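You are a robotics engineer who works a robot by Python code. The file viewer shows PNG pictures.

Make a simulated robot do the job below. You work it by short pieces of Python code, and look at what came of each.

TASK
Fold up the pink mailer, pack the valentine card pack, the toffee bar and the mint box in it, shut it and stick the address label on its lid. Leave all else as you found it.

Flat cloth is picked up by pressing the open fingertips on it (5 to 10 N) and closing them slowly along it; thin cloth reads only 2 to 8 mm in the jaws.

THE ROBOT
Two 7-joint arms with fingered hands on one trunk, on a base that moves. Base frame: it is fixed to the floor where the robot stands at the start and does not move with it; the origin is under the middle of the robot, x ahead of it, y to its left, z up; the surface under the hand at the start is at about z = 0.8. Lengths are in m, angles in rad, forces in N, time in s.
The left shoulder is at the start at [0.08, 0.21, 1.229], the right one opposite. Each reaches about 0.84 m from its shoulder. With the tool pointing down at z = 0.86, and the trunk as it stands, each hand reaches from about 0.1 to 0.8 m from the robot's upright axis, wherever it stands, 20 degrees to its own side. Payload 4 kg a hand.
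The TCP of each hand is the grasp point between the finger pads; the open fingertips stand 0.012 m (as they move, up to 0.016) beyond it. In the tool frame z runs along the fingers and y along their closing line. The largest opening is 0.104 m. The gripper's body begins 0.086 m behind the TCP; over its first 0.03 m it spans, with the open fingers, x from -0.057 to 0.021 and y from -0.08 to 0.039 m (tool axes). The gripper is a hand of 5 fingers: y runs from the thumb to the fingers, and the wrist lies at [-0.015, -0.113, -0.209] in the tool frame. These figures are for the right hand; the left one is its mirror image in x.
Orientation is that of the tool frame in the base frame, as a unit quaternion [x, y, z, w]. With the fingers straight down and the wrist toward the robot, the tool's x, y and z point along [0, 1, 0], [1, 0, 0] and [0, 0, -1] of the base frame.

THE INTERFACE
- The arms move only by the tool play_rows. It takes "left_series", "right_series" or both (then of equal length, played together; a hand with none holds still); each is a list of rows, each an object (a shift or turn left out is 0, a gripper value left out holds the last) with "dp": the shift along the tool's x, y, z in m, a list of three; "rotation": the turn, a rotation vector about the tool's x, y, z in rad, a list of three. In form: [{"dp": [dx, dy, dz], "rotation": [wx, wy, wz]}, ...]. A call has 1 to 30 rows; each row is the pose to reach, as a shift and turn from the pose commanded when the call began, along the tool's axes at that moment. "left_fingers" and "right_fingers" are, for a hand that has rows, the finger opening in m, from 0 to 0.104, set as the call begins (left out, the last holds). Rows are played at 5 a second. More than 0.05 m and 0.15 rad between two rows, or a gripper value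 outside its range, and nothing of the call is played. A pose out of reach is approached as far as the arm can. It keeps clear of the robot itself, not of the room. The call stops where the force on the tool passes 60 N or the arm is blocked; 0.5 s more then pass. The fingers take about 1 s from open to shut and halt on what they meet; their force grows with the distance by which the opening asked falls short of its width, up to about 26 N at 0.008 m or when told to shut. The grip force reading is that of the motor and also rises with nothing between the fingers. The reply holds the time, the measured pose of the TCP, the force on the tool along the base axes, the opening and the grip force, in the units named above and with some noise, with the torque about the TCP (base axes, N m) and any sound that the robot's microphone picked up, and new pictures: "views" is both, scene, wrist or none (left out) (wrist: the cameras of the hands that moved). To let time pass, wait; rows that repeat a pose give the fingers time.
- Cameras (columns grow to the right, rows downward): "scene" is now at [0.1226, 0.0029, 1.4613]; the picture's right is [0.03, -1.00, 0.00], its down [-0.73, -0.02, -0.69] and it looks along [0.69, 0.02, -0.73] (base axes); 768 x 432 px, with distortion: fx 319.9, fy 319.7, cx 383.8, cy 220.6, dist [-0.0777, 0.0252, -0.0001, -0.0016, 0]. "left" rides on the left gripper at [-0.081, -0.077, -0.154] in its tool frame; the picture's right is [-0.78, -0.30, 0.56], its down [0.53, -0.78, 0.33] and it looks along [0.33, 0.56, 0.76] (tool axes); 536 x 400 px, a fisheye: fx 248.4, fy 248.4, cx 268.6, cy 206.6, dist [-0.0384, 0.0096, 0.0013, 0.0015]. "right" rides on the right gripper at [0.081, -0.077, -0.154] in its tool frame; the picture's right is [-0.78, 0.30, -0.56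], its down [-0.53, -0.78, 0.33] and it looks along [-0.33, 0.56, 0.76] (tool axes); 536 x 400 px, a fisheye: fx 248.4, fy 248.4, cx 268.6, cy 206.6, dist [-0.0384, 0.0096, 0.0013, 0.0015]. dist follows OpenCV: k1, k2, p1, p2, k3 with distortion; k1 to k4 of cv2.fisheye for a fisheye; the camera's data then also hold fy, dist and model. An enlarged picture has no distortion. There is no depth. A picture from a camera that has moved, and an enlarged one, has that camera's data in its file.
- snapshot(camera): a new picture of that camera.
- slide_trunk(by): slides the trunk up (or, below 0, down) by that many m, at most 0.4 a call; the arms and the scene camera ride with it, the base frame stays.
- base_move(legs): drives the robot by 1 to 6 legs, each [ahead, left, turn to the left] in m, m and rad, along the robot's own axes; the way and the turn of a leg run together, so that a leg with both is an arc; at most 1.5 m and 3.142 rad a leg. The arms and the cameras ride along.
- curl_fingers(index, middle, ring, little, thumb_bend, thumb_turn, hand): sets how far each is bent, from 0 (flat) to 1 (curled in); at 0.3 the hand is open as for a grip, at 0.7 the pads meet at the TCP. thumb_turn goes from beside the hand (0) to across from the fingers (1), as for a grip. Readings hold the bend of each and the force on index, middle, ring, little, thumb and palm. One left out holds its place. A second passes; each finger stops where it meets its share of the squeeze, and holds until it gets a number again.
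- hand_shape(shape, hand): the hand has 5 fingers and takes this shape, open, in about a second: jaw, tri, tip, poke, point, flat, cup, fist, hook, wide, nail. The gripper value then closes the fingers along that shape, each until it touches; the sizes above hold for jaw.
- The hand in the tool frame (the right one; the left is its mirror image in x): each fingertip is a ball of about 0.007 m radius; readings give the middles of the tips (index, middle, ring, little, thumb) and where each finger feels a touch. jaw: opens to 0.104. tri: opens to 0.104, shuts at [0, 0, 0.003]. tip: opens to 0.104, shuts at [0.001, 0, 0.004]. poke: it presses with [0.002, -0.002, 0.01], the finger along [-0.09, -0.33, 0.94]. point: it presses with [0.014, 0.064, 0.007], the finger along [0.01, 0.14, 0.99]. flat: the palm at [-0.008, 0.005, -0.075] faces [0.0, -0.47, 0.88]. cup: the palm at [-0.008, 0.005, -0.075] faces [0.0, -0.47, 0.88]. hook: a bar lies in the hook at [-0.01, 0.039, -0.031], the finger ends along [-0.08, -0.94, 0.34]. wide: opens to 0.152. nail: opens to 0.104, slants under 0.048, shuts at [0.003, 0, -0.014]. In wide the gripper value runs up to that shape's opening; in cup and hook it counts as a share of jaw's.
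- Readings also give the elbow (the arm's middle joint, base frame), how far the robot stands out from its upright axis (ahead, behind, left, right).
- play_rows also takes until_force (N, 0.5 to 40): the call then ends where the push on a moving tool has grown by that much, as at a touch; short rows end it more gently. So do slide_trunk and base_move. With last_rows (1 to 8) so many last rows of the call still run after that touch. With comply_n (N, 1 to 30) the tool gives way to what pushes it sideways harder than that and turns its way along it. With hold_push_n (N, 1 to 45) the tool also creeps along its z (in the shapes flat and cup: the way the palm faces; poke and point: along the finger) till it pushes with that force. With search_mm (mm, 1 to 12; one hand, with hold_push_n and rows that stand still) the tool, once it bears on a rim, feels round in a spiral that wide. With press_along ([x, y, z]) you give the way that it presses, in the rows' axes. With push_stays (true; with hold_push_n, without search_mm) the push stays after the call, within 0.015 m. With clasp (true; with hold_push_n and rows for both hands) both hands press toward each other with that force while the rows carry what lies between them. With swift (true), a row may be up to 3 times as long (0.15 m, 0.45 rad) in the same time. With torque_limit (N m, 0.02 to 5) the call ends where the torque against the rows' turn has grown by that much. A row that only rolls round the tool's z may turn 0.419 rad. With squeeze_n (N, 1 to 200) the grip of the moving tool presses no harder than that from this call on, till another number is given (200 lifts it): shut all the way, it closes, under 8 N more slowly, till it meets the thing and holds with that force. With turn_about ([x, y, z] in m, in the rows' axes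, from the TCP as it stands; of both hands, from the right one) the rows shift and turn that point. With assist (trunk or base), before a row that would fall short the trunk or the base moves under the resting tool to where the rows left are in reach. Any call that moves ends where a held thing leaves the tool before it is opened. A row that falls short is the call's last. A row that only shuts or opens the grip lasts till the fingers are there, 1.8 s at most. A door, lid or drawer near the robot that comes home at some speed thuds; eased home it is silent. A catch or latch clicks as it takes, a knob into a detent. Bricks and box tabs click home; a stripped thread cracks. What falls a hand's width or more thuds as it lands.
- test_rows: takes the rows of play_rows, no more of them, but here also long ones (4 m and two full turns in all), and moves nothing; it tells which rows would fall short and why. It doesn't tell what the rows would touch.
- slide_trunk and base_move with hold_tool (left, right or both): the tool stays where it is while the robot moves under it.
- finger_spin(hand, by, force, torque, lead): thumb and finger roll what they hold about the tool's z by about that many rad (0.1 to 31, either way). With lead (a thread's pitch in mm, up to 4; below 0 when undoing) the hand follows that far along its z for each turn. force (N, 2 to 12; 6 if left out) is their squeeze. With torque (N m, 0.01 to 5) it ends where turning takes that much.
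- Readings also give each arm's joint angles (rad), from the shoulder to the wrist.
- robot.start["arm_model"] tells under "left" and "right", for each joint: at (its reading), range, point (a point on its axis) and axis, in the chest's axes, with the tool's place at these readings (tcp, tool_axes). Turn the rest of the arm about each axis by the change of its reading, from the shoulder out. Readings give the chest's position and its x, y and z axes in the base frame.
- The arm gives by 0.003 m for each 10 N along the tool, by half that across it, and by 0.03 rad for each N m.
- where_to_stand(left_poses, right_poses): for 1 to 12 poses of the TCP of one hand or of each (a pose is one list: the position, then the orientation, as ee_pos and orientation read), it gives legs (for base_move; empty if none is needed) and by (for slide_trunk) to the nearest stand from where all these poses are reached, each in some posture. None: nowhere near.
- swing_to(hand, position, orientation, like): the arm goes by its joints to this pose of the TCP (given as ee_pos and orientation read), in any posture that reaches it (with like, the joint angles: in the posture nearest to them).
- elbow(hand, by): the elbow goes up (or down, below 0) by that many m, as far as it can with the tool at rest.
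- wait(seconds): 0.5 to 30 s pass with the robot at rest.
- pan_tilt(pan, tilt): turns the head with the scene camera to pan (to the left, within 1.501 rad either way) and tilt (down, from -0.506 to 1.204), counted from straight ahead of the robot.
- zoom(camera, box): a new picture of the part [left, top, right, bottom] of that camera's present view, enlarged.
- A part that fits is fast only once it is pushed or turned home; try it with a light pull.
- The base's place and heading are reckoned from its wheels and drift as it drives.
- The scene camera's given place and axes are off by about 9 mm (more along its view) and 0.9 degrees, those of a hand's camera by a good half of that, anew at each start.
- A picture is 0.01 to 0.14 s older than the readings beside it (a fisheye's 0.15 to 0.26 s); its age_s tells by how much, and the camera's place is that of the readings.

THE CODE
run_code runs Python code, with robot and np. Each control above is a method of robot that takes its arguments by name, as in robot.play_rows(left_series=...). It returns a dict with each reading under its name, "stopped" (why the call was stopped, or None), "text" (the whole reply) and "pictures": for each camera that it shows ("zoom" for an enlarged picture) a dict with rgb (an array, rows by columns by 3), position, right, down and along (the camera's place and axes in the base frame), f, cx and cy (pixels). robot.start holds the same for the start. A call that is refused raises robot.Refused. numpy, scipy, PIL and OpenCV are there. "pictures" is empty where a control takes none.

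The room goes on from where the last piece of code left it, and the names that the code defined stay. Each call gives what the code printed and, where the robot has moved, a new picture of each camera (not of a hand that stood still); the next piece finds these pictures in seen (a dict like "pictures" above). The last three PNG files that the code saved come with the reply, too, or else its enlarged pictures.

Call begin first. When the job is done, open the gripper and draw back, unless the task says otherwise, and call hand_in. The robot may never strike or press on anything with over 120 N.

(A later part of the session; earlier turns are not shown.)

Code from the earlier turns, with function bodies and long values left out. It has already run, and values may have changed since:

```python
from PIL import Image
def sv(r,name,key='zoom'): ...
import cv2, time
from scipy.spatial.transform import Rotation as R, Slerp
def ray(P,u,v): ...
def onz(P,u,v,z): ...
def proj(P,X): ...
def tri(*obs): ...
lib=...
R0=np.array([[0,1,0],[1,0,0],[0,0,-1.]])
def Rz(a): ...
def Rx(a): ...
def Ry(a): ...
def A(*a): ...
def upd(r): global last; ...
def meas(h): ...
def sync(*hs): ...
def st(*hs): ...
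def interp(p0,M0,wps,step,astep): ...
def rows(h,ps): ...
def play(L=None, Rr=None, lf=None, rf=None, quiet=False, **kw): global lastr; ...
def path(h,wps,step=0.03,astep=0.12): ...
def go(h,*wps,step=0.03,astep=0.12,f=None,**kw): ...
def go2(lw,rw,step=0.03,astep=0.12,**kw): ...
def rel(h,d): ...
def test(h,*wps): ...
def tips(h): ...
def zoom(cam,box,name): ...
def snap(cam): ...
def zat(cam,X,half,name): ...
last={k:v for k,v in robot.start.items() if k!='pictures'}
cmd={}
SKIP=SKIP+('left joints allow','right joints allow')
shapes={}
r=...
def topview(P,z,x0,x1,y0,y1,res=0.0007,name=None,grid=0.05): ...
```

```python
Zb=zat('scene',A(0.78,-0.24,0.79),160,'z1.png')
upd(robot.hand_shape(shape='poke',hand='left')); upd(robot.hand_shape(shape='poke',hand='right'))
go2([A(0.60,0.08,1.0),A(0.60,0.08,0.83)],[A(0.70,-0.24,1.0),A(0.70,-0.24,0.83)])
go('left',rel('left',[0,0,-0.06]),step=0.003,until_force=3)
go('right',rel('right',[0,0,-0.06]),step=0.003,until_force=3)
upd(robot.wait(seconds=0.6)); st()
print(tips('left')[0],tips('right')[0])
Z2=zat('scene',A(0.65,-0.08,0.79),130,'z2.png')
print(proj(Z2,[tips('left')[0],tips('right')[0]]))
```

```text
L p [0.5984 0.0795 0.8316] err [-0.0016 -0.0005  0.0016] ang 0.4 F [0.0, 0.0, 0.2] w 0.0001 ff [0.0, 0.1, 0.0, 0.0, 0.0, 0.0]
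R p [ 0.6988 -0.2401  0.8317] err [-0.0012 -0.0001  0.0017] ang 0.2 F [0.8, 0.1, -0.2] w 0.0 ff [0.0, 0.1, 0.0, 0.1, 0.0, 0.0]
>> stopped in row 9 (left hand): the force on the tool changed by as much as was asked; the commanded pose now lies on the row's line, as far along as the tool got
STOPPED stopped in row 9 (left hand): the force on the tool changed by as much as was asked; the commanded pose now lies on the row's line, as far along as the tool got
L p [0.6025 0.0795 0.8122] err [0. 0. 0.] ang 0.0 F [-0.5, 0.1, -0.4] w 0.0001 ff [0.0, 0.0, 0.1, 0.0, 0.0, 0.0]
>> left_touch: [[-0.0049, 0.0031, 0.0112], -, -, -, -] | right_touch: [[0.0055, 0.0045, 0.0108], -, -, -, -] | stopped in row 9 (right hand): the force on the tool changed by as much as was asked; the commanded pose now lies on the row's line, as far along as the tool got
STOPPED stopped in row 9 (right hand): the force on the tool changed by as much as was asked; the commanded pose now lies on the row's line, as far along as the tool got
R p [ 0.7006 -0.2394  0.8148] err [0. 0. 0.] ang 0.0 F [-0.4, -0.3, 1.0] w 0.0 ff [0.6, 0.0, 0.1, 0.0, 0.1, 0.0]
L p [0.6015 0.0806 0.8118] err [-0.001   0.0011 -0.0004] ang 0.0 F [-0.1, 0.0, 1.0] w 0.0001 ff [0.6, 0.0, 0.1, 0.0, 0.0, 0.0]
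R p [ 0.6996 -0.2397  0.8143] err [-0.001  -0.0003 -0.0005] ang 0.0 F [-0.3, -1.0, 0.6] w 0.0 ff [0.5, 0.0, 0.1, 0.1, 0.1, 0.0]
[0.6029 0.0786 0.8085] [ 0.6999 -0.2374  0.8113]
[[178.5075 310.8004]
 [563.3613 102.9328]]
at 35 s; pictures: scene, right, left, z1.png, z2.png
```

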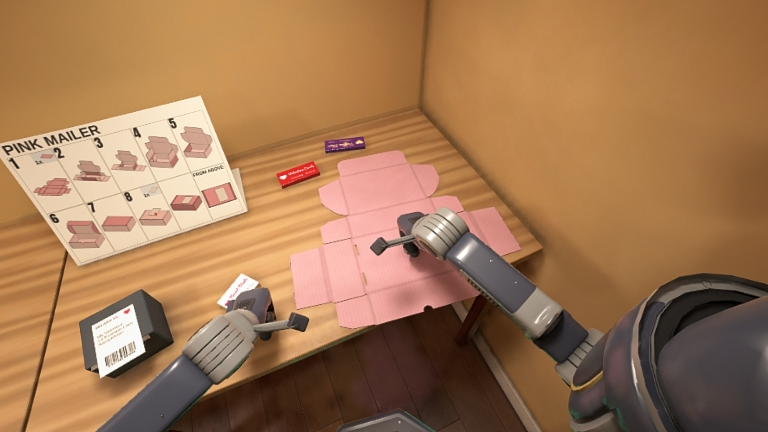

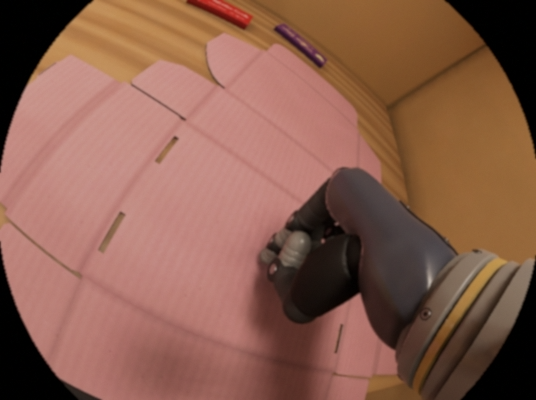

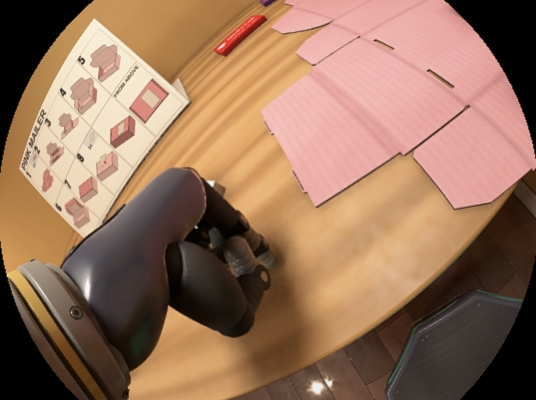

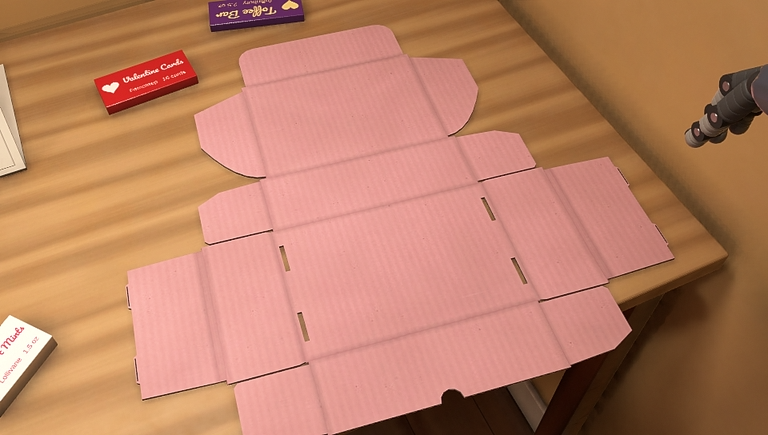

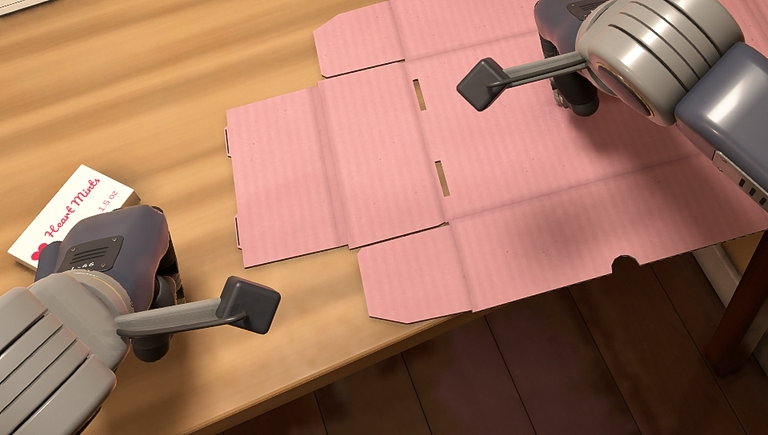

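```python
lib2=r'''
CAL={c:np.zeros(6) for c in ('scene','left','right')}
def axesof(P): return np.stack([P['right'],P['down'],P['along']],1)
def fix(P,cal=None):
    c=(cal or CAL)[P['cam']]; B=P['B']; Q=dict(P); raw=P['raw']
    D=B@R.from_rotvec(c[:3]).as_matrix()@np.linalg.inv(B)
    for k in ('right','down','along'): Q[k]=D@raw[k]
    Q['position']=raw['position']+B@c[3:]
    return Q
def tag(P,cam,B):
    P=dict(P); P['cam']=cam; P['B']=B; P['raw']={k:np.array(P[k]) for k in ('right','down','along','position')}; return fix(P)
def full(cam,name=None):
    P=snap(cam); P=tag(P,cam,axesof(P))
    if name: Image.fromarray(P['rgb']).save(name)
    return P
def shot(cam,X,half,name=None):
    P=full(cam); u,v=proj(P,X)[0]; H,W=P['rgb'].shape[:2]
    hv=half*H/W if cam=='scene' else half
    u=np.clip(u,half,W-half); v=np.clip(v,hv,H-hv)
    Z=robot.zoom(camera=cam,box=[int(round(b)) for b in [u-half,v-hv,u+half,v+hv]])['pictures']['zoom']
    Z=tag(Z,cam,P['B'])
    if name: Image.fromarray(Z['rgb']).save(name)
    return Z
'''
exec(lib2)
shots=[]
def collect(cams):
    upd(robot.wait(seconds=0.6))
    for c in cams:
        for X in ([0.71,-0.08,0.804],[0.71,-0.38,0.804],[0.93,-0.24,0.804]):
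            P=full(c); u,v=proj(P,A(*X))[0]; H,W=P['rgb'].shape[:2]
            if 40<u<W-40 and 20<v<H-20: shots.append(shot(c,A(*X),90))
go2([A(0.60,0.08,0.90)],[A(0.70,-0.24,0.90)]); collect(['left','right'])
go2([(A(0.70,0.10,1.0),Rz(-20)@R0)],[(A(0.72,-0.38,1.0),R0)]); collect(['left','right'])
go2([(A(0.70,-0.05,0.95),Rz(-50)@R0)],[(A(0.68,-0.40,0.95),Rz(20)@R0)]); collect(['left','right'])
go2([(A(0.62,0.15,1.05),Rz(-60)@R0)],[(A(0.80,-0.34,0.95),Rz(10)@R0)]); collect(['left','right'])
go2([(A(0.56,0.28,1.05),R0)],[(A(0.56,-0.42,1.05),R0)]); collect(['left','right','scene'])
robot.pan_tilt(pan=0.0,tilt=0.95); collect(['scene'])
print(len(shots))
```

```text
L p [0.5996 0.0796 0.8976] err [-0.0004 -0.0004 -0.0024] ang 0.0 F [-0.6, 0.1, 0.6] w 0.0001 ff [0.0, 0.0, 0.0, 0.0, 0.0, 0.0]
R p [ 0.6987 -0.2381  0.8978] err [-0.0013  0.0019 -0.0022] ang 0.2 F [0.2, 0.0, -0.3] w 0.0 ff [0.0, 0.0, 0.0, 0.1, 0.0, 0.0]
L p [0.6968 0.1009 0.9998] err [-0.0032  0.0009 -0.0002] ang 0.4 F [0.1, 0.4, -0.6] w 0.0001 ff [0.0, 0.1, 0.0, 0.0, 0.0, 0.0]
R p [ 0.7199 -0.3804  0.9972] err [-0.0001 -0.0004 -0.0028] ang 0.2 F [-0.7, 0.5, 0.2] w 0.0 ff [0.0, 0.1, 0.0, 0.0, 0.0, 0.1]
L p [ 0.697  -0.0489  0.9466] err [-0.003   0.0011 -0.0034] ang 0.3 F [-0.4, 0.6, -0.4] w 0.0001 ff [0.0, 0.0, 0.0, 0.0, 0.0, 0.1]
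R p [ 0.6804 -0.3994  0.9476] err [ 0.0004  0.0006 -0.0024] ang 0.1 F [-0.6, 1.1, 0.2] w 0.0 ff [0.1, 0.0, 0.0, 0.0, 0.0, 0.0]
L p [0.6172 0.1515 1.05  ] err [-0.0028  0.0015  0.    ] ang 0.2 F [0.2, 0.2, -0.6] w 0.0001 ff [0.0, 0.0, 0.1, 0.0, 0.0, 0.0]
R p [ 0.7991 -0.3394  0.9497] err [-0.0009  0.0006 -0.0003] ang 0.3 F [0.5, -0.3, -0.1] w 0.0 ff [0.1, 0.0, 0.0, 0.1, 0.1, 0.0]
L p [0.5583 0.2806 1.0484] err [-0.0017  0.0006 -0.0016] ang 0.3 F [-0.2, -0.3, -0.9] w 0.0001 ff [0.1, 0.0, 0.0, 0.0, 0.0, 0.0]
R p [ 0.5601 -0.4193  1.0489] err [ 0.0001  0.0007 -0.0011] ang 0.4 F [0.0, 0.4, 1.0] w 0.0 ff [0.0, 0.0, 0.1, 0.0, 0.1, 0.1]
31
at 51 s; pictures: scene, right, left, 149_zoom.png, 152_zoom.png, 155_zoom.png
```

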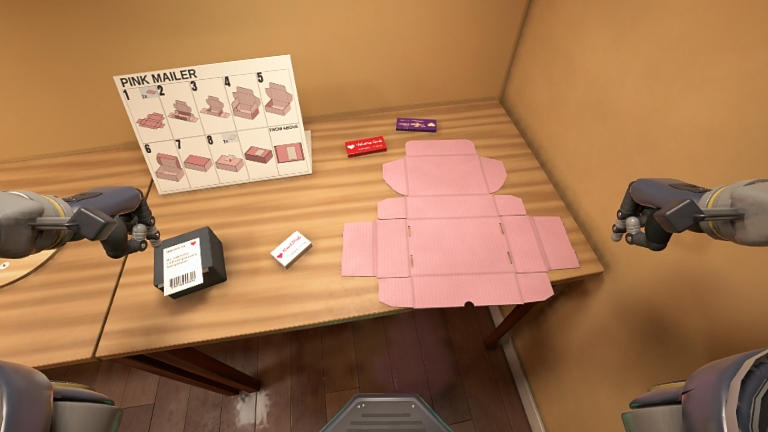

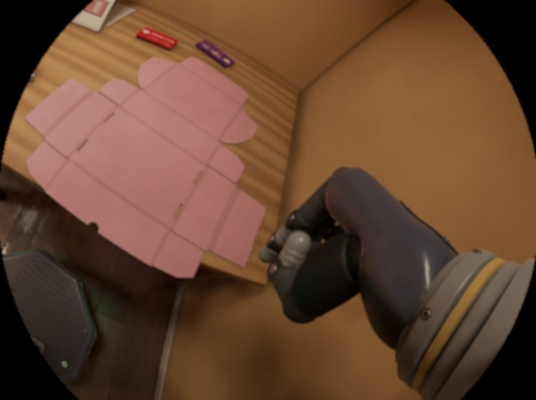

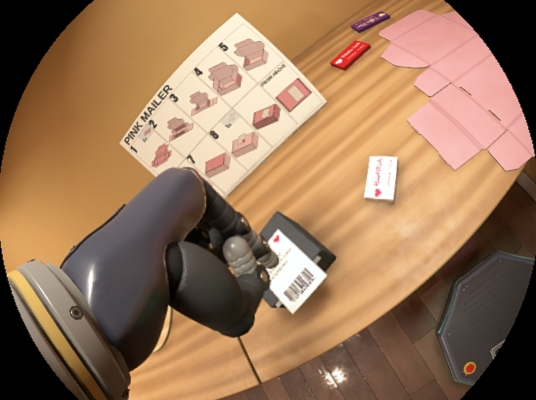

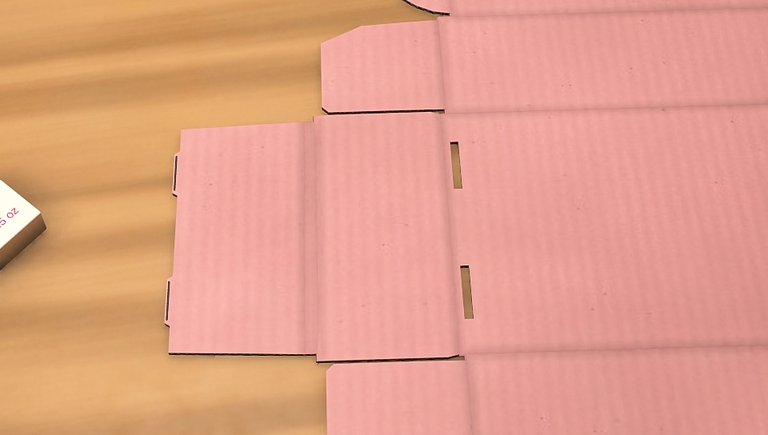

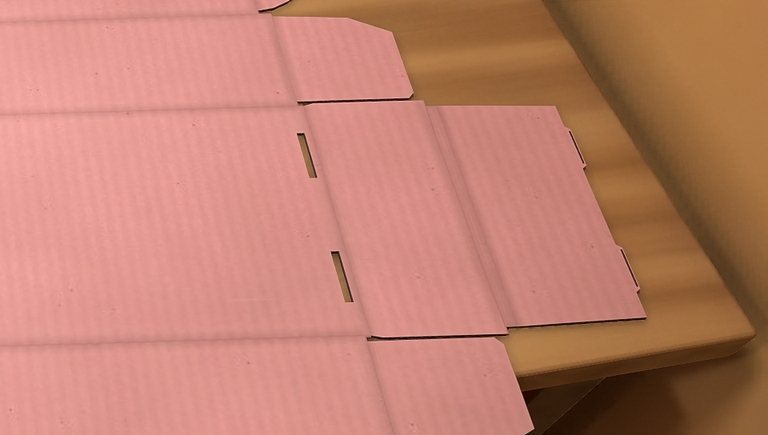

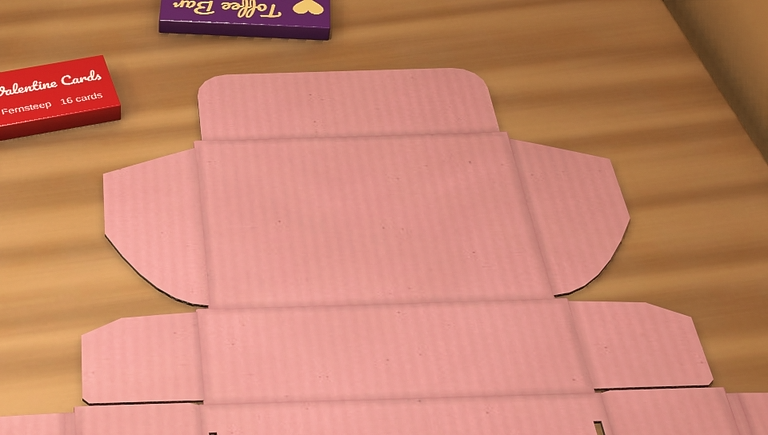

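```python
from scipy.optimize import least_squares
ref=shots[-3:]
feat=[(0,455,165),(0,466,292),(0,181,129),(0,169,353),(0,322,110),(0,321,42),(0,320,361),
      (1,307,155),(1,342,276),(1,556,106),(1,646,318),(1,413,97),(1,392,32),(1,503,336),
      (2,103,174),(2,611,158),(2,205,80),(2,480,73),(2,197,143),(2,508,135),(2,105,234),(2,630,217),(2,203,307),(2,562,298)]
zc=0.8035
def patch(P,X,half,res=0.0005):
    n=int(half/res); a=np.arange(-n,n+1)*res
    Xg,Yg=np.meshgrid(X[0]-a,X[1]-a,indexing='ij'); pts=np.stack([Xg.ravel(),Yg.ravel(),np.full(Xg.size,X[2])],1)
    if ((pts-P['position'])@P['along']).min()<0.02: return None
    uv=proj(P,pts).reshape(Xg.shape+(2,)).astype(np.float32); H,W=P['rgb'].shape[:2]
    if uv[...,0].min()<0 or uv[...,0].max()>W or uv[...,1].min()<0 or uv[...,1].max()>H: return None
    im=cv2.remap(P['rgb'],uv[...,0],uv[...,1],cv2.INTER_LINEAR).astype(np.float32)
    return cv2.GaussianBlur(im[...,2]/(im[...,1]+10)*im[...,0]/im[...,0].max(),(0,0),1.2)
def gather(win):
    obs=[]; Xs=[]
    for k,(i,u,v) in enumerate(feat):
        Pr=fix(ref[i]); X=onz(Pr,u,v,zc); Xs.append(X); T=patch(Pr,X,0.016)
        if T is None: continue
        for j,P in enumerate(shots):
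            Q=fix(P); I=patch(Q,X,0.016+win)
            if I is None: continue
            m=cv2.matchTemplate(I,T,cv2.TM_CCOEFF_NORMED); a,b=np.unravel_index(m.argmax(),m.shape); n=(m.shape[0]-1)/2
            if m.max()>0.85 and 0<a<2*n and 0<b<2*n:
                Y=X-A(a-n,b-n,0)*0.0005; obs.append((k,j,*proj(Q,Y)[0]))
    return obs,np.array(Xs)
def solve(obs,Xs):
    cams=['scene','left','right']
    def res(x):
        cal={c:x[6*i:6*i+6] for i,c in enumerate(cams)}; Xf=x[18:].reshape(-1,2)
        Q=[fix(P,cal) for P in shots]
        e=[(onz(Q[j],u,v,zc)[:2]-Xf[k])/0.001 for k,j,u,v in obs]
        pr=np.concatenate([x[6*i:6*i+6]/A(.01,.01,.01,.006,.006,.006)/(1 if i==0 else .6) for i in range(3)])
        return np.concatenate([np.ravel(e),pr,(Xf-Xs[:,:2]).ravel()/0.05])
    x0=np.concatenate([CAL[c] for c in cams]+[Xs[:,:2].ravel()])
    s=least_squares(res,x0,loss='soft_l1',x_scale=0.001)
    e0=res(x0)[:2*len(obs)];e=s.fun[:2*len(obs)]
    print(len(obs),'med before',np.median(abs(e0)),'after',np.median(abs(e)),'rms',e.std())
    for i,c in enumerate(cams): CAL[c]=s.x[6*i:6*i+6]
    print(CAL)
for win in (0.02,0.006):
    obs,Xs=gather(win); solve(obs,Xs)
import collections; print(collections.Counter(shots[j]['cam'] for k,j,u,v in obs))
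```

```text
216 med before 9.457562288878353 after 0.4116304903729606 rms 1.188276927906633
{'scene': array([ 0.0021, -0.009 ,  0.0126,  0.0095,  0.0077,  0.0047]), 'left': array([ 0.011 , -0.0028, -0.0009,  0.0039, -0.0046,  0.0048]), 'right': array([ 0.0104,  0.0055,  0.0051, -0.004 , -0.0023, -0.0066])}
340 med before 0.5011241692992191 after 0.4095297524924768 rms 0.8759943551912354
{'scene': array([ 0.0002, -0.0102,  0.0141,  0.0112,  0.0061,  0.0052]), 'left': array([ 0.0103, -0.0022,  0.0005,  0.0038, -0.0057,  0.0044]), 'right': array([ 0.0083,  0.0048,  0.0062, -0.0034, -0.0024, -0.0064])}
Counter({'left': 169, 'right': 116, 'scene': 55})
at 51 s; pictures: none, as the robot has not moved
```

```python
def mark(P,pts,name,rad=None,col=(0,255,0)):
    im=P['rgb'].copy()
    for X in np.atleast_2d(pts):
        u,v=proj(P,X)[0]
        if rad: cv2.circle(im,(int(round(u)),int(round(v))),int(round(rad*P['f']/np.linalg.norm(X-P['position']))),col,1)
        else: cv2.drawMarker(im,(int(round(u)),int(round(v))),col,0,9,1)
    Image.fromarray(im).save(name)
Zb=shot('scene',A(0.80,-0.24,0.8),165)
topview(Zb,zc,0.52,1.2,-0.56,0.10,res=0.0006,name='a.png')
ims=[]
for h in ('left','right'):
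    P=shot(h,tips(h)[0],50); mark(P,tips(h),'t.png',rad=0.007); ims.append(np.array(Image.open('t.png')))
Image.fromarray(np.hstack(ims)).save('b.png')
for k,(i,u,v) in enumerate(feat): print(k,onz(fix(ref[i]),u,v,zc))
```

```text
0 [ 0.7367 -0.1247  0.8035]
1 [ 0.6557 -0.1262  0.8035]
2 [0.7646 0.0325 0.8035]
3 [0.6226 0.0295 0.8035]
4 [ 0.7766 -0.0492  0.8035]
5 [ 0.8276 -0.0484  0.8035]
6 [ 0.6169 -0.0488  0.8035]
7 [ 0.7407 -0.3485  0.8035]
8 [ 0.6599 -0.3498  0.8035]
9 [ 0.7735 -0.5055  0.8035]
10 [ 0.6316 -0.5064  0.8035]
11 [ 0.7819 -0.4219  0.8035]
12 [ 0.833  -0.4225  0.8035]
13 [ 0.6222 -0.4267  0.8035]
14 [ 0.9656 -0.0623  0.8035]
15 [ 0.9725 -0.405   0.8035]
16 [ 1.0583 -0.1356  0.8035]
17 [ 1.0606 -0.3318  0.8035]
18 [ 0.994  -0.1269  0.8035]
19 [ 0.9965 -0.3401  0.8035]
20 [ 0.9107 -0.0633  0.8035]
21 [ 0.9179 -0.405   0.8035]
22 [ 0.8476 -0.1239  0.8035]
23 [ 0.8501 -0.347   0.8035]
at 51 s; pictures: a.png, t.png, b.png
```

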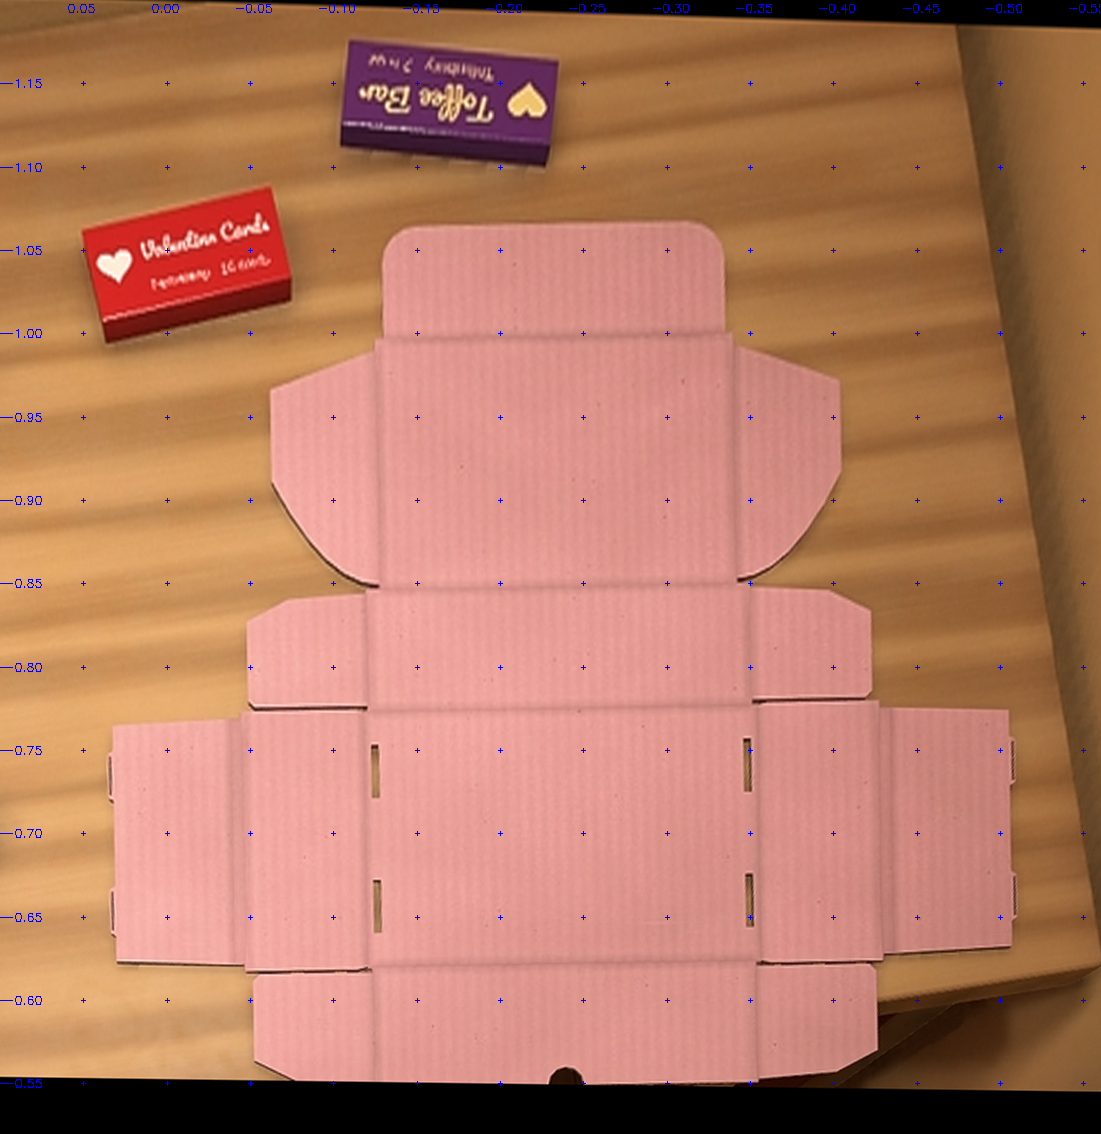

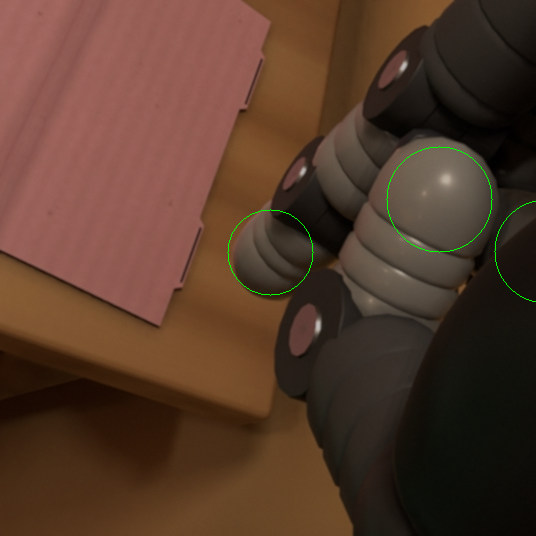

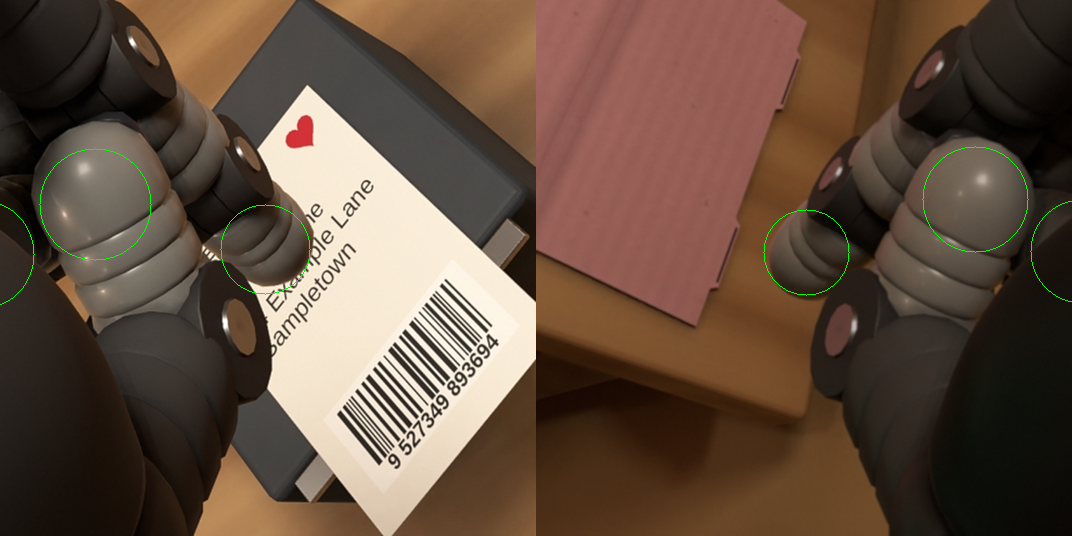

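```python
def toolview(P,h,xpl=0.0,res=0.0005,ax='x',rng=((-0.14,0.13),(-0.22,0.03))):
    p,M=meas(h)
    a=np.arange(*rng[0],res); b=np.arange(*rng[1],res)
    Bg,Ag=np.meshgrid(b,a,indexing='ij')
    loc=np.stack([np.full(Ag.size,xpl),Ag.ravel(),Bg.ravel()],1) if ax=='x' else np.stack([Ag.ravel(),np.full(Ag.size,xpl),Bg.ravel()],1)
    uv=proj(P,p+loc@M.T).reshape(Ag.shape+(2,)).astype(np.float32)
    im=cv2.remap(P['rgb'],uv[...,0],uv[...,1],cv2.INTER_CUBIC)
    im=(255*(im/255.)**0.6).astype(np.uint8)
    for y in np.arange(-0.2,0.2,0.02):
        for z in np.arange(-0.3,0.1,0.02):
            cv2.drawMarker(im,(int((y-a[0])/res),int((z-b[0])/res)),(255,0,0) if abs(y)<1e-6 or abs(z)<1e-6 else (0,0,255),0,5,1)
    return im
cp=full('scene')['position']; pt=A(0.70,-0.08,1.10)
xa=(cp-pt)/np.linalg.norm(cp-pt)   # tool x toward camera
fw=A(0,1,0); fw-=xa*(fw@xa); fw/=np.linalg.norm(fw); up=np.cross(fw,xa)
print(xa,fw,up)
# hand's long axis pointing left/forward
for ang in (0,30,60):
    za=np.cos(np.radians(ang))*fw+np.sin(np.radians(ang))*np.cross(xa,fw); ya=np.cross(za,xa)
    M=np.stack([xa,ya,za],1); print(ang,M.T); test('right',(pt,M))
```

```text
[-0.7498  0.0167  0.6615] [ 0.0125  0.9999 -0.0111] [0.6616 0.     0.7499]
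0 [[-0.7498  0.0167  0.6615]
 [ 0.6616  0.      0.7499]
 [ 0.0125  0.9999 -0.0111]]
every row is in reach
right fingertips at the last pose, as now bent (base frame): [[0.697, -0.076, 1.1], [0.703, -0.127, 1.09], [0.713, -0.135, 1.077], [0.721, -0.141, 1.069], [0.692, -0.12, 1.101]]
30 [[-0.7498  0.0167  0.6615]
 [ 0.5792  0.4999  0.6439]
 [-0.3199  0.8659 -0.3845]]
every row is in reach
right fingertips at the last pose, as now bent (base frame): [[0.696, -0.077, 1.099], [0.719, -0.122, 1.108], [0.731, -0.131, 1.099], [0.742, -0.137, 1.092], [0.706, -0.116, 1.116]]
60 [[-0.7498  0.0167  0.6615]
 [ 0.3416  0.8659  0.3654]
 [-0.5667  0.4999 -0.655 ]]
every row is in reach
right fingertips at the last pose, as now bent (base frame): [[0.695, -0.078, 1.098], [0.731, -0.106, 1.122], [0.747, -0.113, 1.115], [0.759, -0.117, 1.111], [0.717, -0.102, 1.128]]
at 51 s; pictures: scene
```

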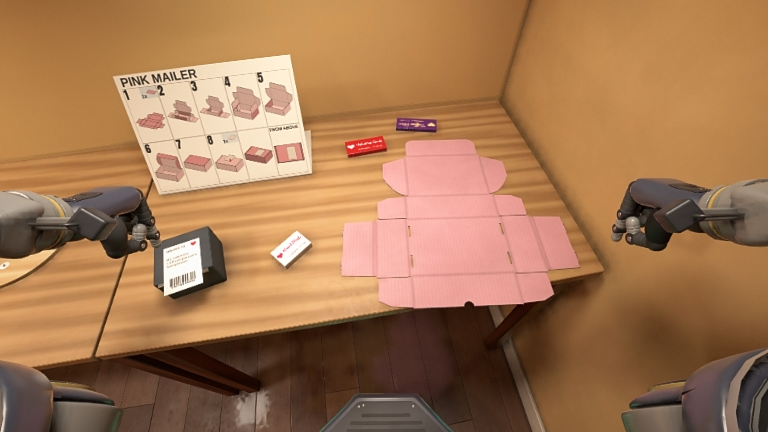

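```python
ang=40
za=np.cos(np.radians(ang))*fw+np.sin(np.radians(ang))*np.cross(xa,fw); ya=np.cross(za,xa); M=np.stack([xa,ya,za],1)
r=go('right',(pt,M)); print(r['right_elbow'],r['right_joint angles'])
ims=[]
def grab():
    upd(robot.wait(seconds=0.5))
    p,M=meas('right'); P=shot('scene',p+M@A(0,-0.01,-0.08),190); ims.append(toolview(P,'right',res=0.0006)); print(last['right_bend'],last['right_fingertips'])
for s in ['poke','point','flat','jaw']:
    upd(robot.hand_shape(shape=s,hand='right')); grab()
play(Rr=[cmd['right']]*6,rf=0.0); grab()
upd(robot.hand_shape(shape='nail',hand='right')); play(Rr=[cmd['right']]*6,rf=0.035); grab()
Image.fromarray(np.vstack([np.hstack(ims[:3]),np.hstack(ims[3:])])).save('a.png')
shot('scene',pt,45,'b.png')
```

```text
R p [ 0.7016 -0.0796  1.0978] err [ 0.0016  0.0004 -0.0022] ang 0.5 F [-0.5, 0.5, 0.5] w 0.0 ff [0.0, 0.0, 0.0, 0.0, 0.1, 0.0]
[0.4675, -0.3898, 1.0256] [0.503, 0.866, -0.747, 1.216, 2.028, -1.395, -0.527]
[0.71, 0.93, 0.95, 0.96, 1.0, 1.0] [[0.0032, 0.0003, 0.0035], [-0.0087, -0.0045, -0.0469], [-0.0254, -0.0069, -0.0553], [-0.0374, -0.0072, -0.0605], [0.0054, -0.003, -0.0411]]
[0.28, 1.0, 1.0, 1.0, 0.98, 0.86] [[0.0136, 0.0627, 0.0008], [-0.0103, -0.0076, -0.0581], [-0.0255, -0.0105, -0.0637], [-0.037, -0.0102, -0.0667], [0.0185, 0.0307, -0.0275]]
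[0.0, 0.0, 0.01, 0.0, 0.32, 0.01] [[0.0123, 0.0961, -0.0238], [-0.0104, 0.1063, -0.0204], [-0.0328, 0.0967, -0.0243], [-0.0553, 0.076, -0.0364], [0.0405, 0.0556, -0.0467]]
[0.33, 0.3, 0.3, 0.31, 0.32, 0.97] [[0.0055, 0.0536, 0.0045], [-0.0108, 0.0587, 0.0039], [-0.0284, 0.0596, -0.0002], [-0.0432, 0.0562, -0.0187], [0.0007, -0.0603, 0.0011]]
>> left_mean force: [-0.03, 0.07, 0.03] | right_mean force: [-0.01, 0.11, -0.1]
[0.59, 0.71, 0.71, 0.71, 0.7, 1.0] [[0.0059, 0.021, 0.0038], [-0.0115, 0.0032, 0.0022], [-0.0288, 0.0035, -0.0003], [-0.0433, 0.0071, -0.0121], [-0.0003, -0.0053, 0.0023]]
>> left_mean force: [0.1, 0.01, 0.02] | right_mean force: [-0.14, 0.01, 0.06]
[0.68, 0.93, 0.95, 0.96, 0.47, 1.0] [[0.0019, 0.0252, -0.014], [-0.0093, -0.0043, -0.0468], [-0.0252, -0.0073, -0.0552], [-0.0361, -0.0078, -0.062], [0.0018, -0.0265, -0.0154]]
at 72 s; pictures: scene, right, a.png, b.png
```

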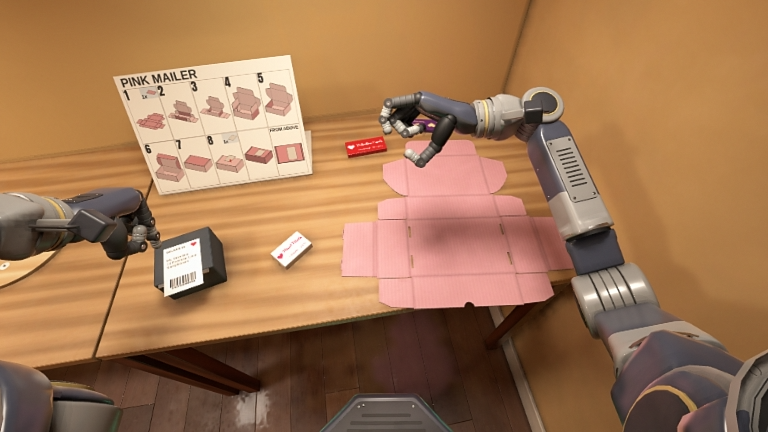

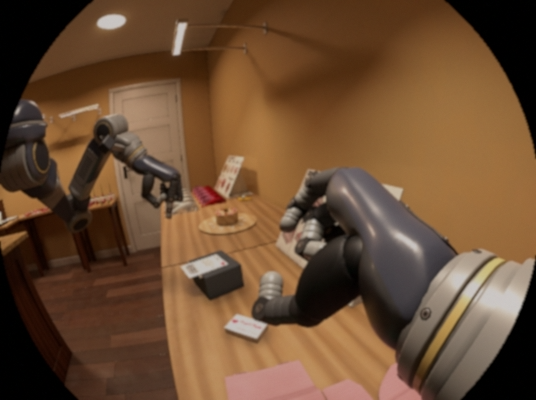

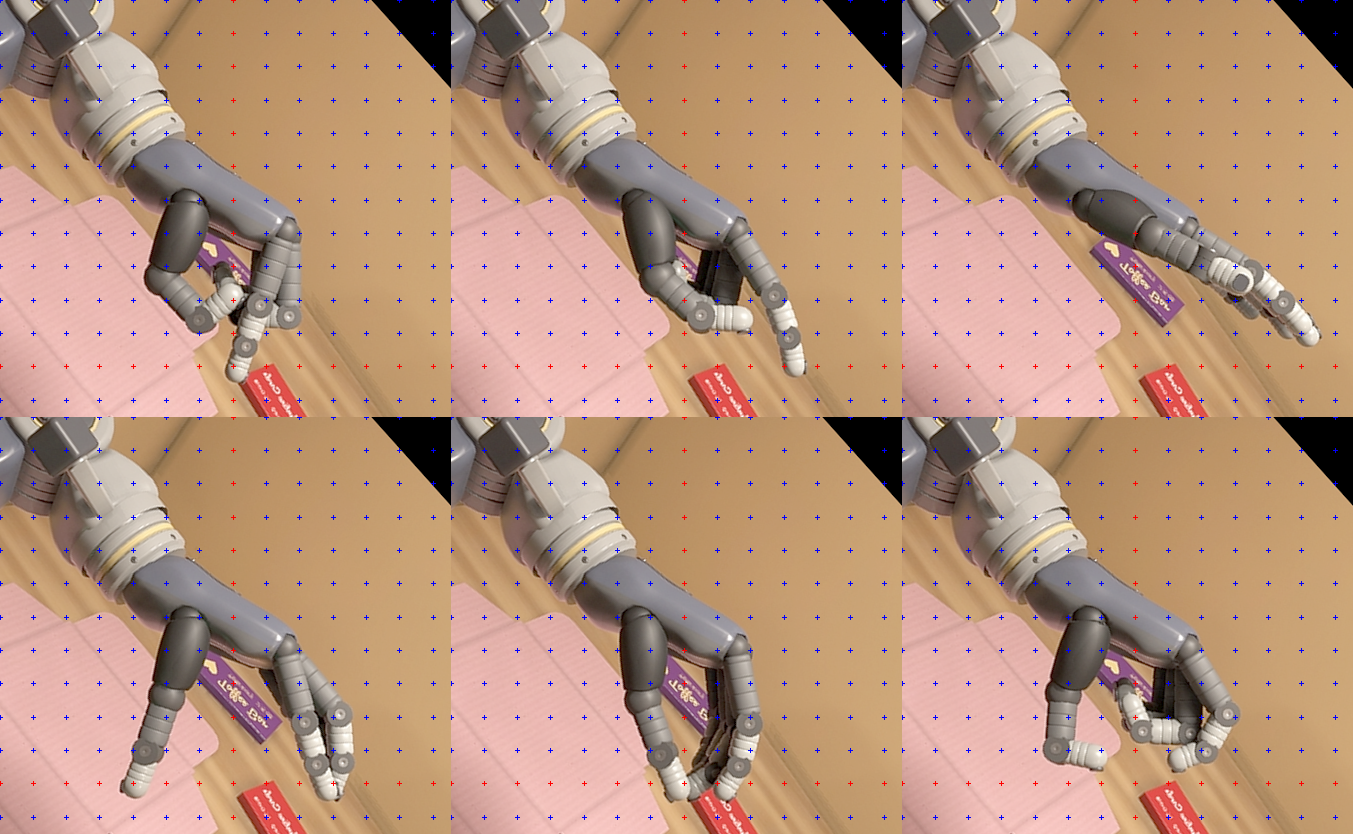

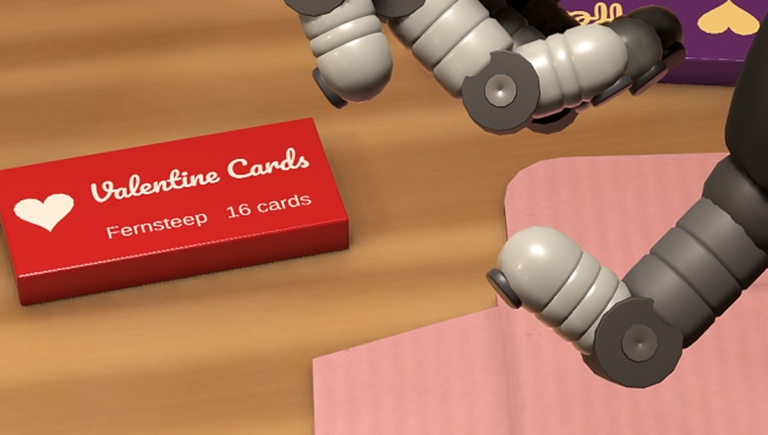

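```python
lib3=r'''
ZT=0.8012
box=dict(c=A(0.698,-0.2375,ZT),yaw=0.95)
def B(u,v,w=0): return box['c']+Rz(box['yaw'])@A(u,v,w)
def toB(X): return (np.array(X)-box['c'])@Rz(box['yaw'])
def ori(yaw=0,pitch=0,roll=0,inbox=True):
    # pitch>0: fingers swing toward tool +y side (forward); roll about the forward axis
    return Rz((box['yaw'] if inbox else 0)+yaw)@Rx(roll)@Ry(-pitch)@R0
def at(X,M,t): return (np.array(X)-M@np.array(t),M)
def mir(h,t): return A(*t)*(A(1,1,1) if h=='right' else A(-1,1,1))
FLAT=A(-0.0104,0.1063,-0.0204); POKE=A(0.003,0.001,0.0035); POINT=A(0.0136,0.0627,0.0008)
def tipnow(h,i=0): return A(*last[h+'_fingertips'][i])
def shape(h,s):
    upd(robot.hand_shape(shape=s,hand=h)); return upd(robot.wait(seconds=0.5))
'''
exec(lib3)
def frontarc(phi,r,v,pitch,yaw=0):
    a=np.radians(phi); d=A(-np.cos(a),0,np.sin(a)); n=A(-np.sin(a),0,-np.cos(a))
    X=A(-0.076,v,0.0013)+r*d+0.0085*n
    return at(B(*X),ori(yaw,pitch),FLAT)
go('right',(A(0.56,-0.38,1.0),R0))
for yaw in (0,25):
    test('right',(A(0.45,-0.34,0.9),ori(yaw,20)),frontarc(-10,0.06,-0.05,30,yaw),frontarc(45,0.06,-0.05,25,yaw),frontarc(90,0.06,-0.05,15,yaw),frontarc(130,0.06,-0.05,5,yaw))
test('left',(B(0.035,0,0.1),ori(-70)),(B(0.035,0,0.013),ori(-70)))
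```

```text
R p [ 0.5599 -0.38    0.9987] err [-0.0001  0.     -0.0013] ang 0.3 F [0.7, 0.6, -0.7] w 0.0361 ff [0.0, 0.0, 0.0, 0.0, 0.0, 0.0]
every row is in reach
right fingertips at the last pose, as now bent (base frame): [[0.574, -0.277, 0.839], [0.542, -0.289, 0.869], [0.539, -0.305, 0.877], [0.537, -0.316, 0.884], [0.523, -0.278, 0.835]]
every row is in reach
right fingertips at the last pose, as now bent (base frame): [[0.577, -0.312, 0.839], [0.553, -0.336, 0.869], [0.557, -0.352, 0.877], [0.56, -0.363, 0.884], [0.531, -0.335, 0.835]]
every row is in reach
left fingertips at the last pose, as now bent (base frame): [[0.729, -0.237, 0.809], [0.739, -0.229, 0.859], [0.753, -0.22, 0.868], [0.763, -0.214, 0.875], [0.725, -0.235, 0.853]]
at 75 s; pictures: scene, right
```

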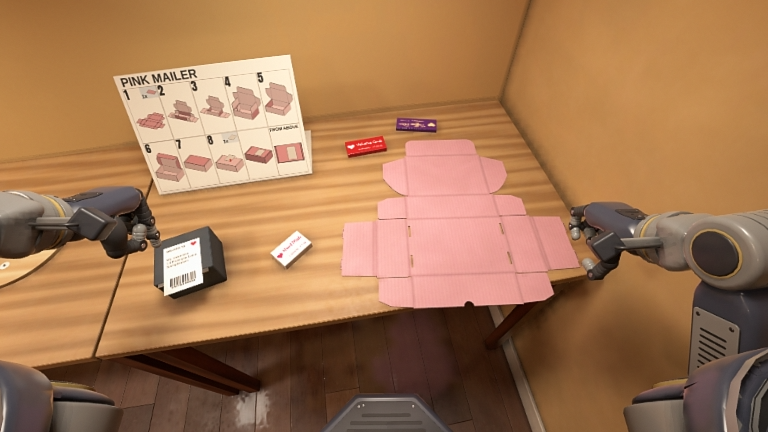

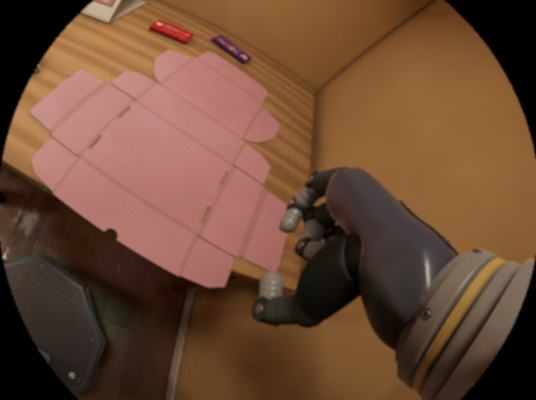

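```python
shape('right','flat'); print(tipnow('right',1))
go('left',(B(0.035,0.1,0.2),ori(-70)),B(0.035,0,0.1),B(0.035,0,0.022))
go('left',rel('left',[0,0,-0.015]),step=0.003,until_force=3)
play(L=[cmd['left']]*5,hold_push_n=10,push_stays=True); st('left')
r=go('right',at(B(-0.19,-0.05,0.12),ori(10,20),FLAT),at(B(-0.19,-0.05,-0.02),ori(10,30),FLAT)); print(r['right_elbow'])
r=go('right',frontarc(-8,0.06,-0.05,30,10),step=0.01); print(r['right_elbow'],toB(tips('right')))
shot('scene',B(-0.06,0),130,'a.png')
```

```text
[-0.0108  0.1077 -0.0179]
L p [ 0.7327 -0.2375  0.8215] err [-0.0003 -0.0006 -0.0017] ang 0.3 F [-0.1, -0.4, -0.2] w 0.0001 ff [0.0, 0.0, 0.0, 0.0, 0.0, 0.1]
>> stopped in row 5 (left hand): the force on the tool changed by as much as was asked; the commanded pose now lies on the row's line, as far along as the tool got
STOPPED stopped in row 5 (left hand): the force on the tool changed by as much as was asked; the commanded pose now lies on the row's line, as far along as the tool got
L p [ 0.733  -0.2363  0.8126] err [0. 0. 0.] ang 0.0 F [-0.3, 0.6, 0.4] w 0.0001 ff [0.0, 0.0, 0.0, 0.0, 0.0, 0.0]
>> left_mean force: [-0.72, -1.13, 8.35] | left_still pressing with: 10 | left_touch: [[-0.0044, 0.002, 0.0101], -, -, -, -] | right_mean force: [-0.11, 0.23, -0.04]
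L p [ 0.7329 -0.2364  0.8123] err [0. 0. 0.] ang 0.0 F [-1.0, -0.8, 11.1] w 0.0001 ff [10.2, 0.0, 0.0, 0.0, 0.1, 0.0]
>> left_still pressing with: 10 | left_touch: [[-0.0048, 0.0039, 0.011], -, -, -, -]
R p [ 0.4273 -0.2968  0.708 ] err [ 0.0008 -0.0008 -0.0024] ang 0.3 F [0.5, 0.4, 0.9] w 0.0959 ff [0.1, 0.0, 0.0, 0.1, 0.0, 0.0]
[0.2536, -0.0942, 0.9874]
>> left_still pressing with: 10 | left_touch: [[-0.0045, 0.0035, 0.0106], -, -, -, -]
R p [ 0.482  -0.2963  0.7125] err [-0.0003 -0.0012 -0.0024] ang 0.3 F [0.7, 0.4, -0.5] w 0.0959 ff [0.0, 0.0, 0.0, 0.0, 0.0, 0.0]
[0.2535, -0.0932, 0.9895] [[-0.1489 -0.0317 -0.019 ]
 [-0.1339 -0.0514 -0.0182]
 [-0.1398 -0.0746 -0.0188]
 [-0.1608 -0.1009 -0.0194]
 [-0.1989 -0.0102 -0.0199]]
at 91 s; pictures: scene, right, left, a.png
```

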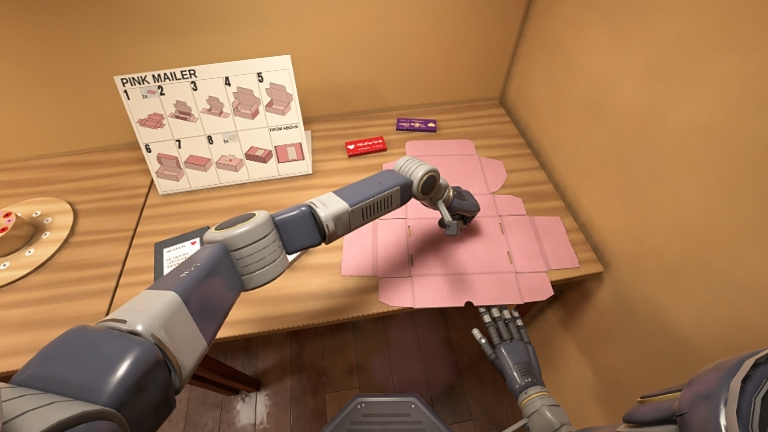

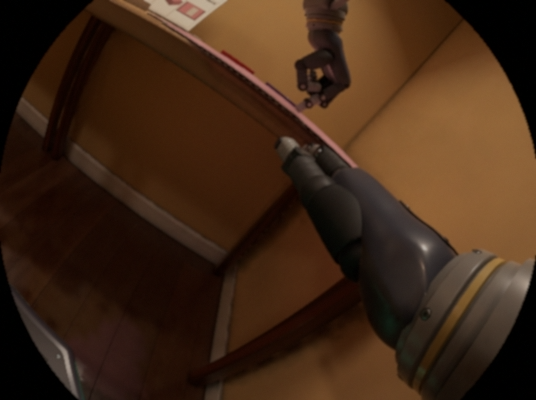

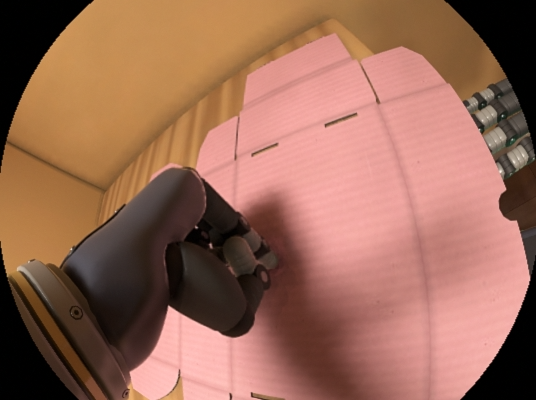

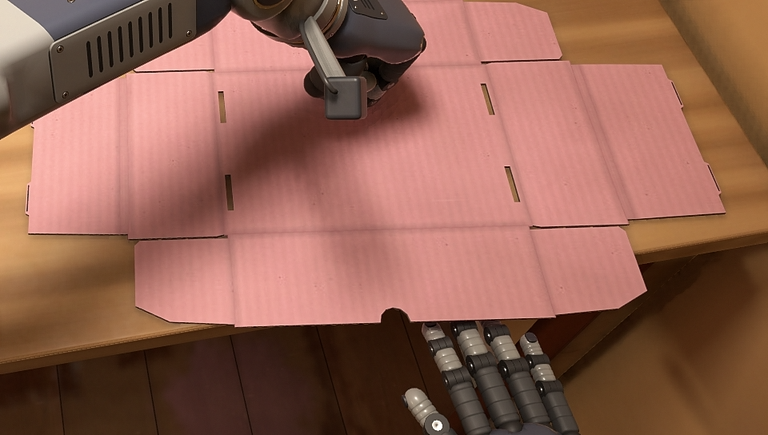

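```python
SKIP=SKIP+('left_still','right_still')
def pf(phi): return 30-phi*0.18
for a,b in ((0,30),(40,60),(70,90)):
    ps=path('right',[frontarc(p,0.06,-0.05,pf(p),10) for p in range(a,b+1,10)],step=0.008)
    r=play(Rr=ps+[ps[-1]]*4); st('right')
shot('scene',B(-0.06,0),130,'a.png'); full('left','c.png')
ps=path('right',[frontarc(p,0.06,-0.05,pf(p),10) for p in (80,70,60,50,40,30)],step=0.012); play(Rr=ps); 
upd(robot.wait(seconds=1)); st()
P=shot('scene',B(-0.06,0),130,'b.png')
```

```text
>> left_mean force: [-0.18, 0.69, 12.28] | left_touch: [[-0.0051, 0.0035, 0.0112], -, -, -, -] | right_mean force: [-2.62, -0.7, -2.76] | right_touch: [-, [-0.0143, 0.1117, -0.0269], -, -, -]
R p [ 0.4774 -0.2981  0.7585] err [-0.0007 -0.0019 -0.0038] ang 0.1 F [-2.0, -0.3, -3.1] w 0.0959 ff [0.0, 3.3, 0.0, 0.1, 0.0, 0.0]
>> left_mean force: [4.51, -3.12, 10.44] | left_touch: [[-0.007, -0.007, 0.0078], -, -, -, -] | right_mean force: [-3.42, 0.63, -3.35] | right_touch: [-, [-0.0134, 0.1112, -0.0206], -, -, -]
R p [ 0.4918 -0.2977  0.7935] err [ 0.0003 -0.0007 -0.0025] ang 0.4 F [-2.7, -0.2, -2.9] w 0.0959 ff [0.0, 4.2, 0.2, 0.1, 0.0, 0.0]
>> left_mean force: [5.44, 2.46, 13.36] | left_touch: [[-0.0064, -0.0078, 0.0071], -, -, -, -] | right_mean force: [-7.07, -2.2, -3.8] | right_touch: [-, [-0.0137, 0.1113, -0.0224], -, -, -]
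R p [ 0.5131 -0.2992  0.8136] err [-0.0027 -0.0018 -0.0037] ang 0.4 F [-5.7, -1.9, -4.2] w 0.0959 ff [0.1, 7.2, 0.1, 0.1, 0.1, 0.0]
>> left_touch: [[-0.006, -0.0037, 0.0092], -, -, -, -] | right_touch: [-, [-0.0124, 0.1055, -0.0309], -, -, -]
L p [ 0.7334 -0.2364  0.8138] err [0.0005 0.     0.0015] ang 0.1 F [0.3, -2.7, 7.3] w 0.0001 ff [8.3, 0.1, 0.1, 0.1, 0.0, 0.0]
R p [ 0.4778 -0.2977  0.7594] err [-0.0003 -0.0015 -0.0029] ang 0.4 F [-1.3, -0.2, -2.4] w 0.0959 ff [0.0, 2.1, 0.0, 0.0, 0.0, 0.0]
at 102 s; pictures: scene, right, a.png, c.png, b.png
```

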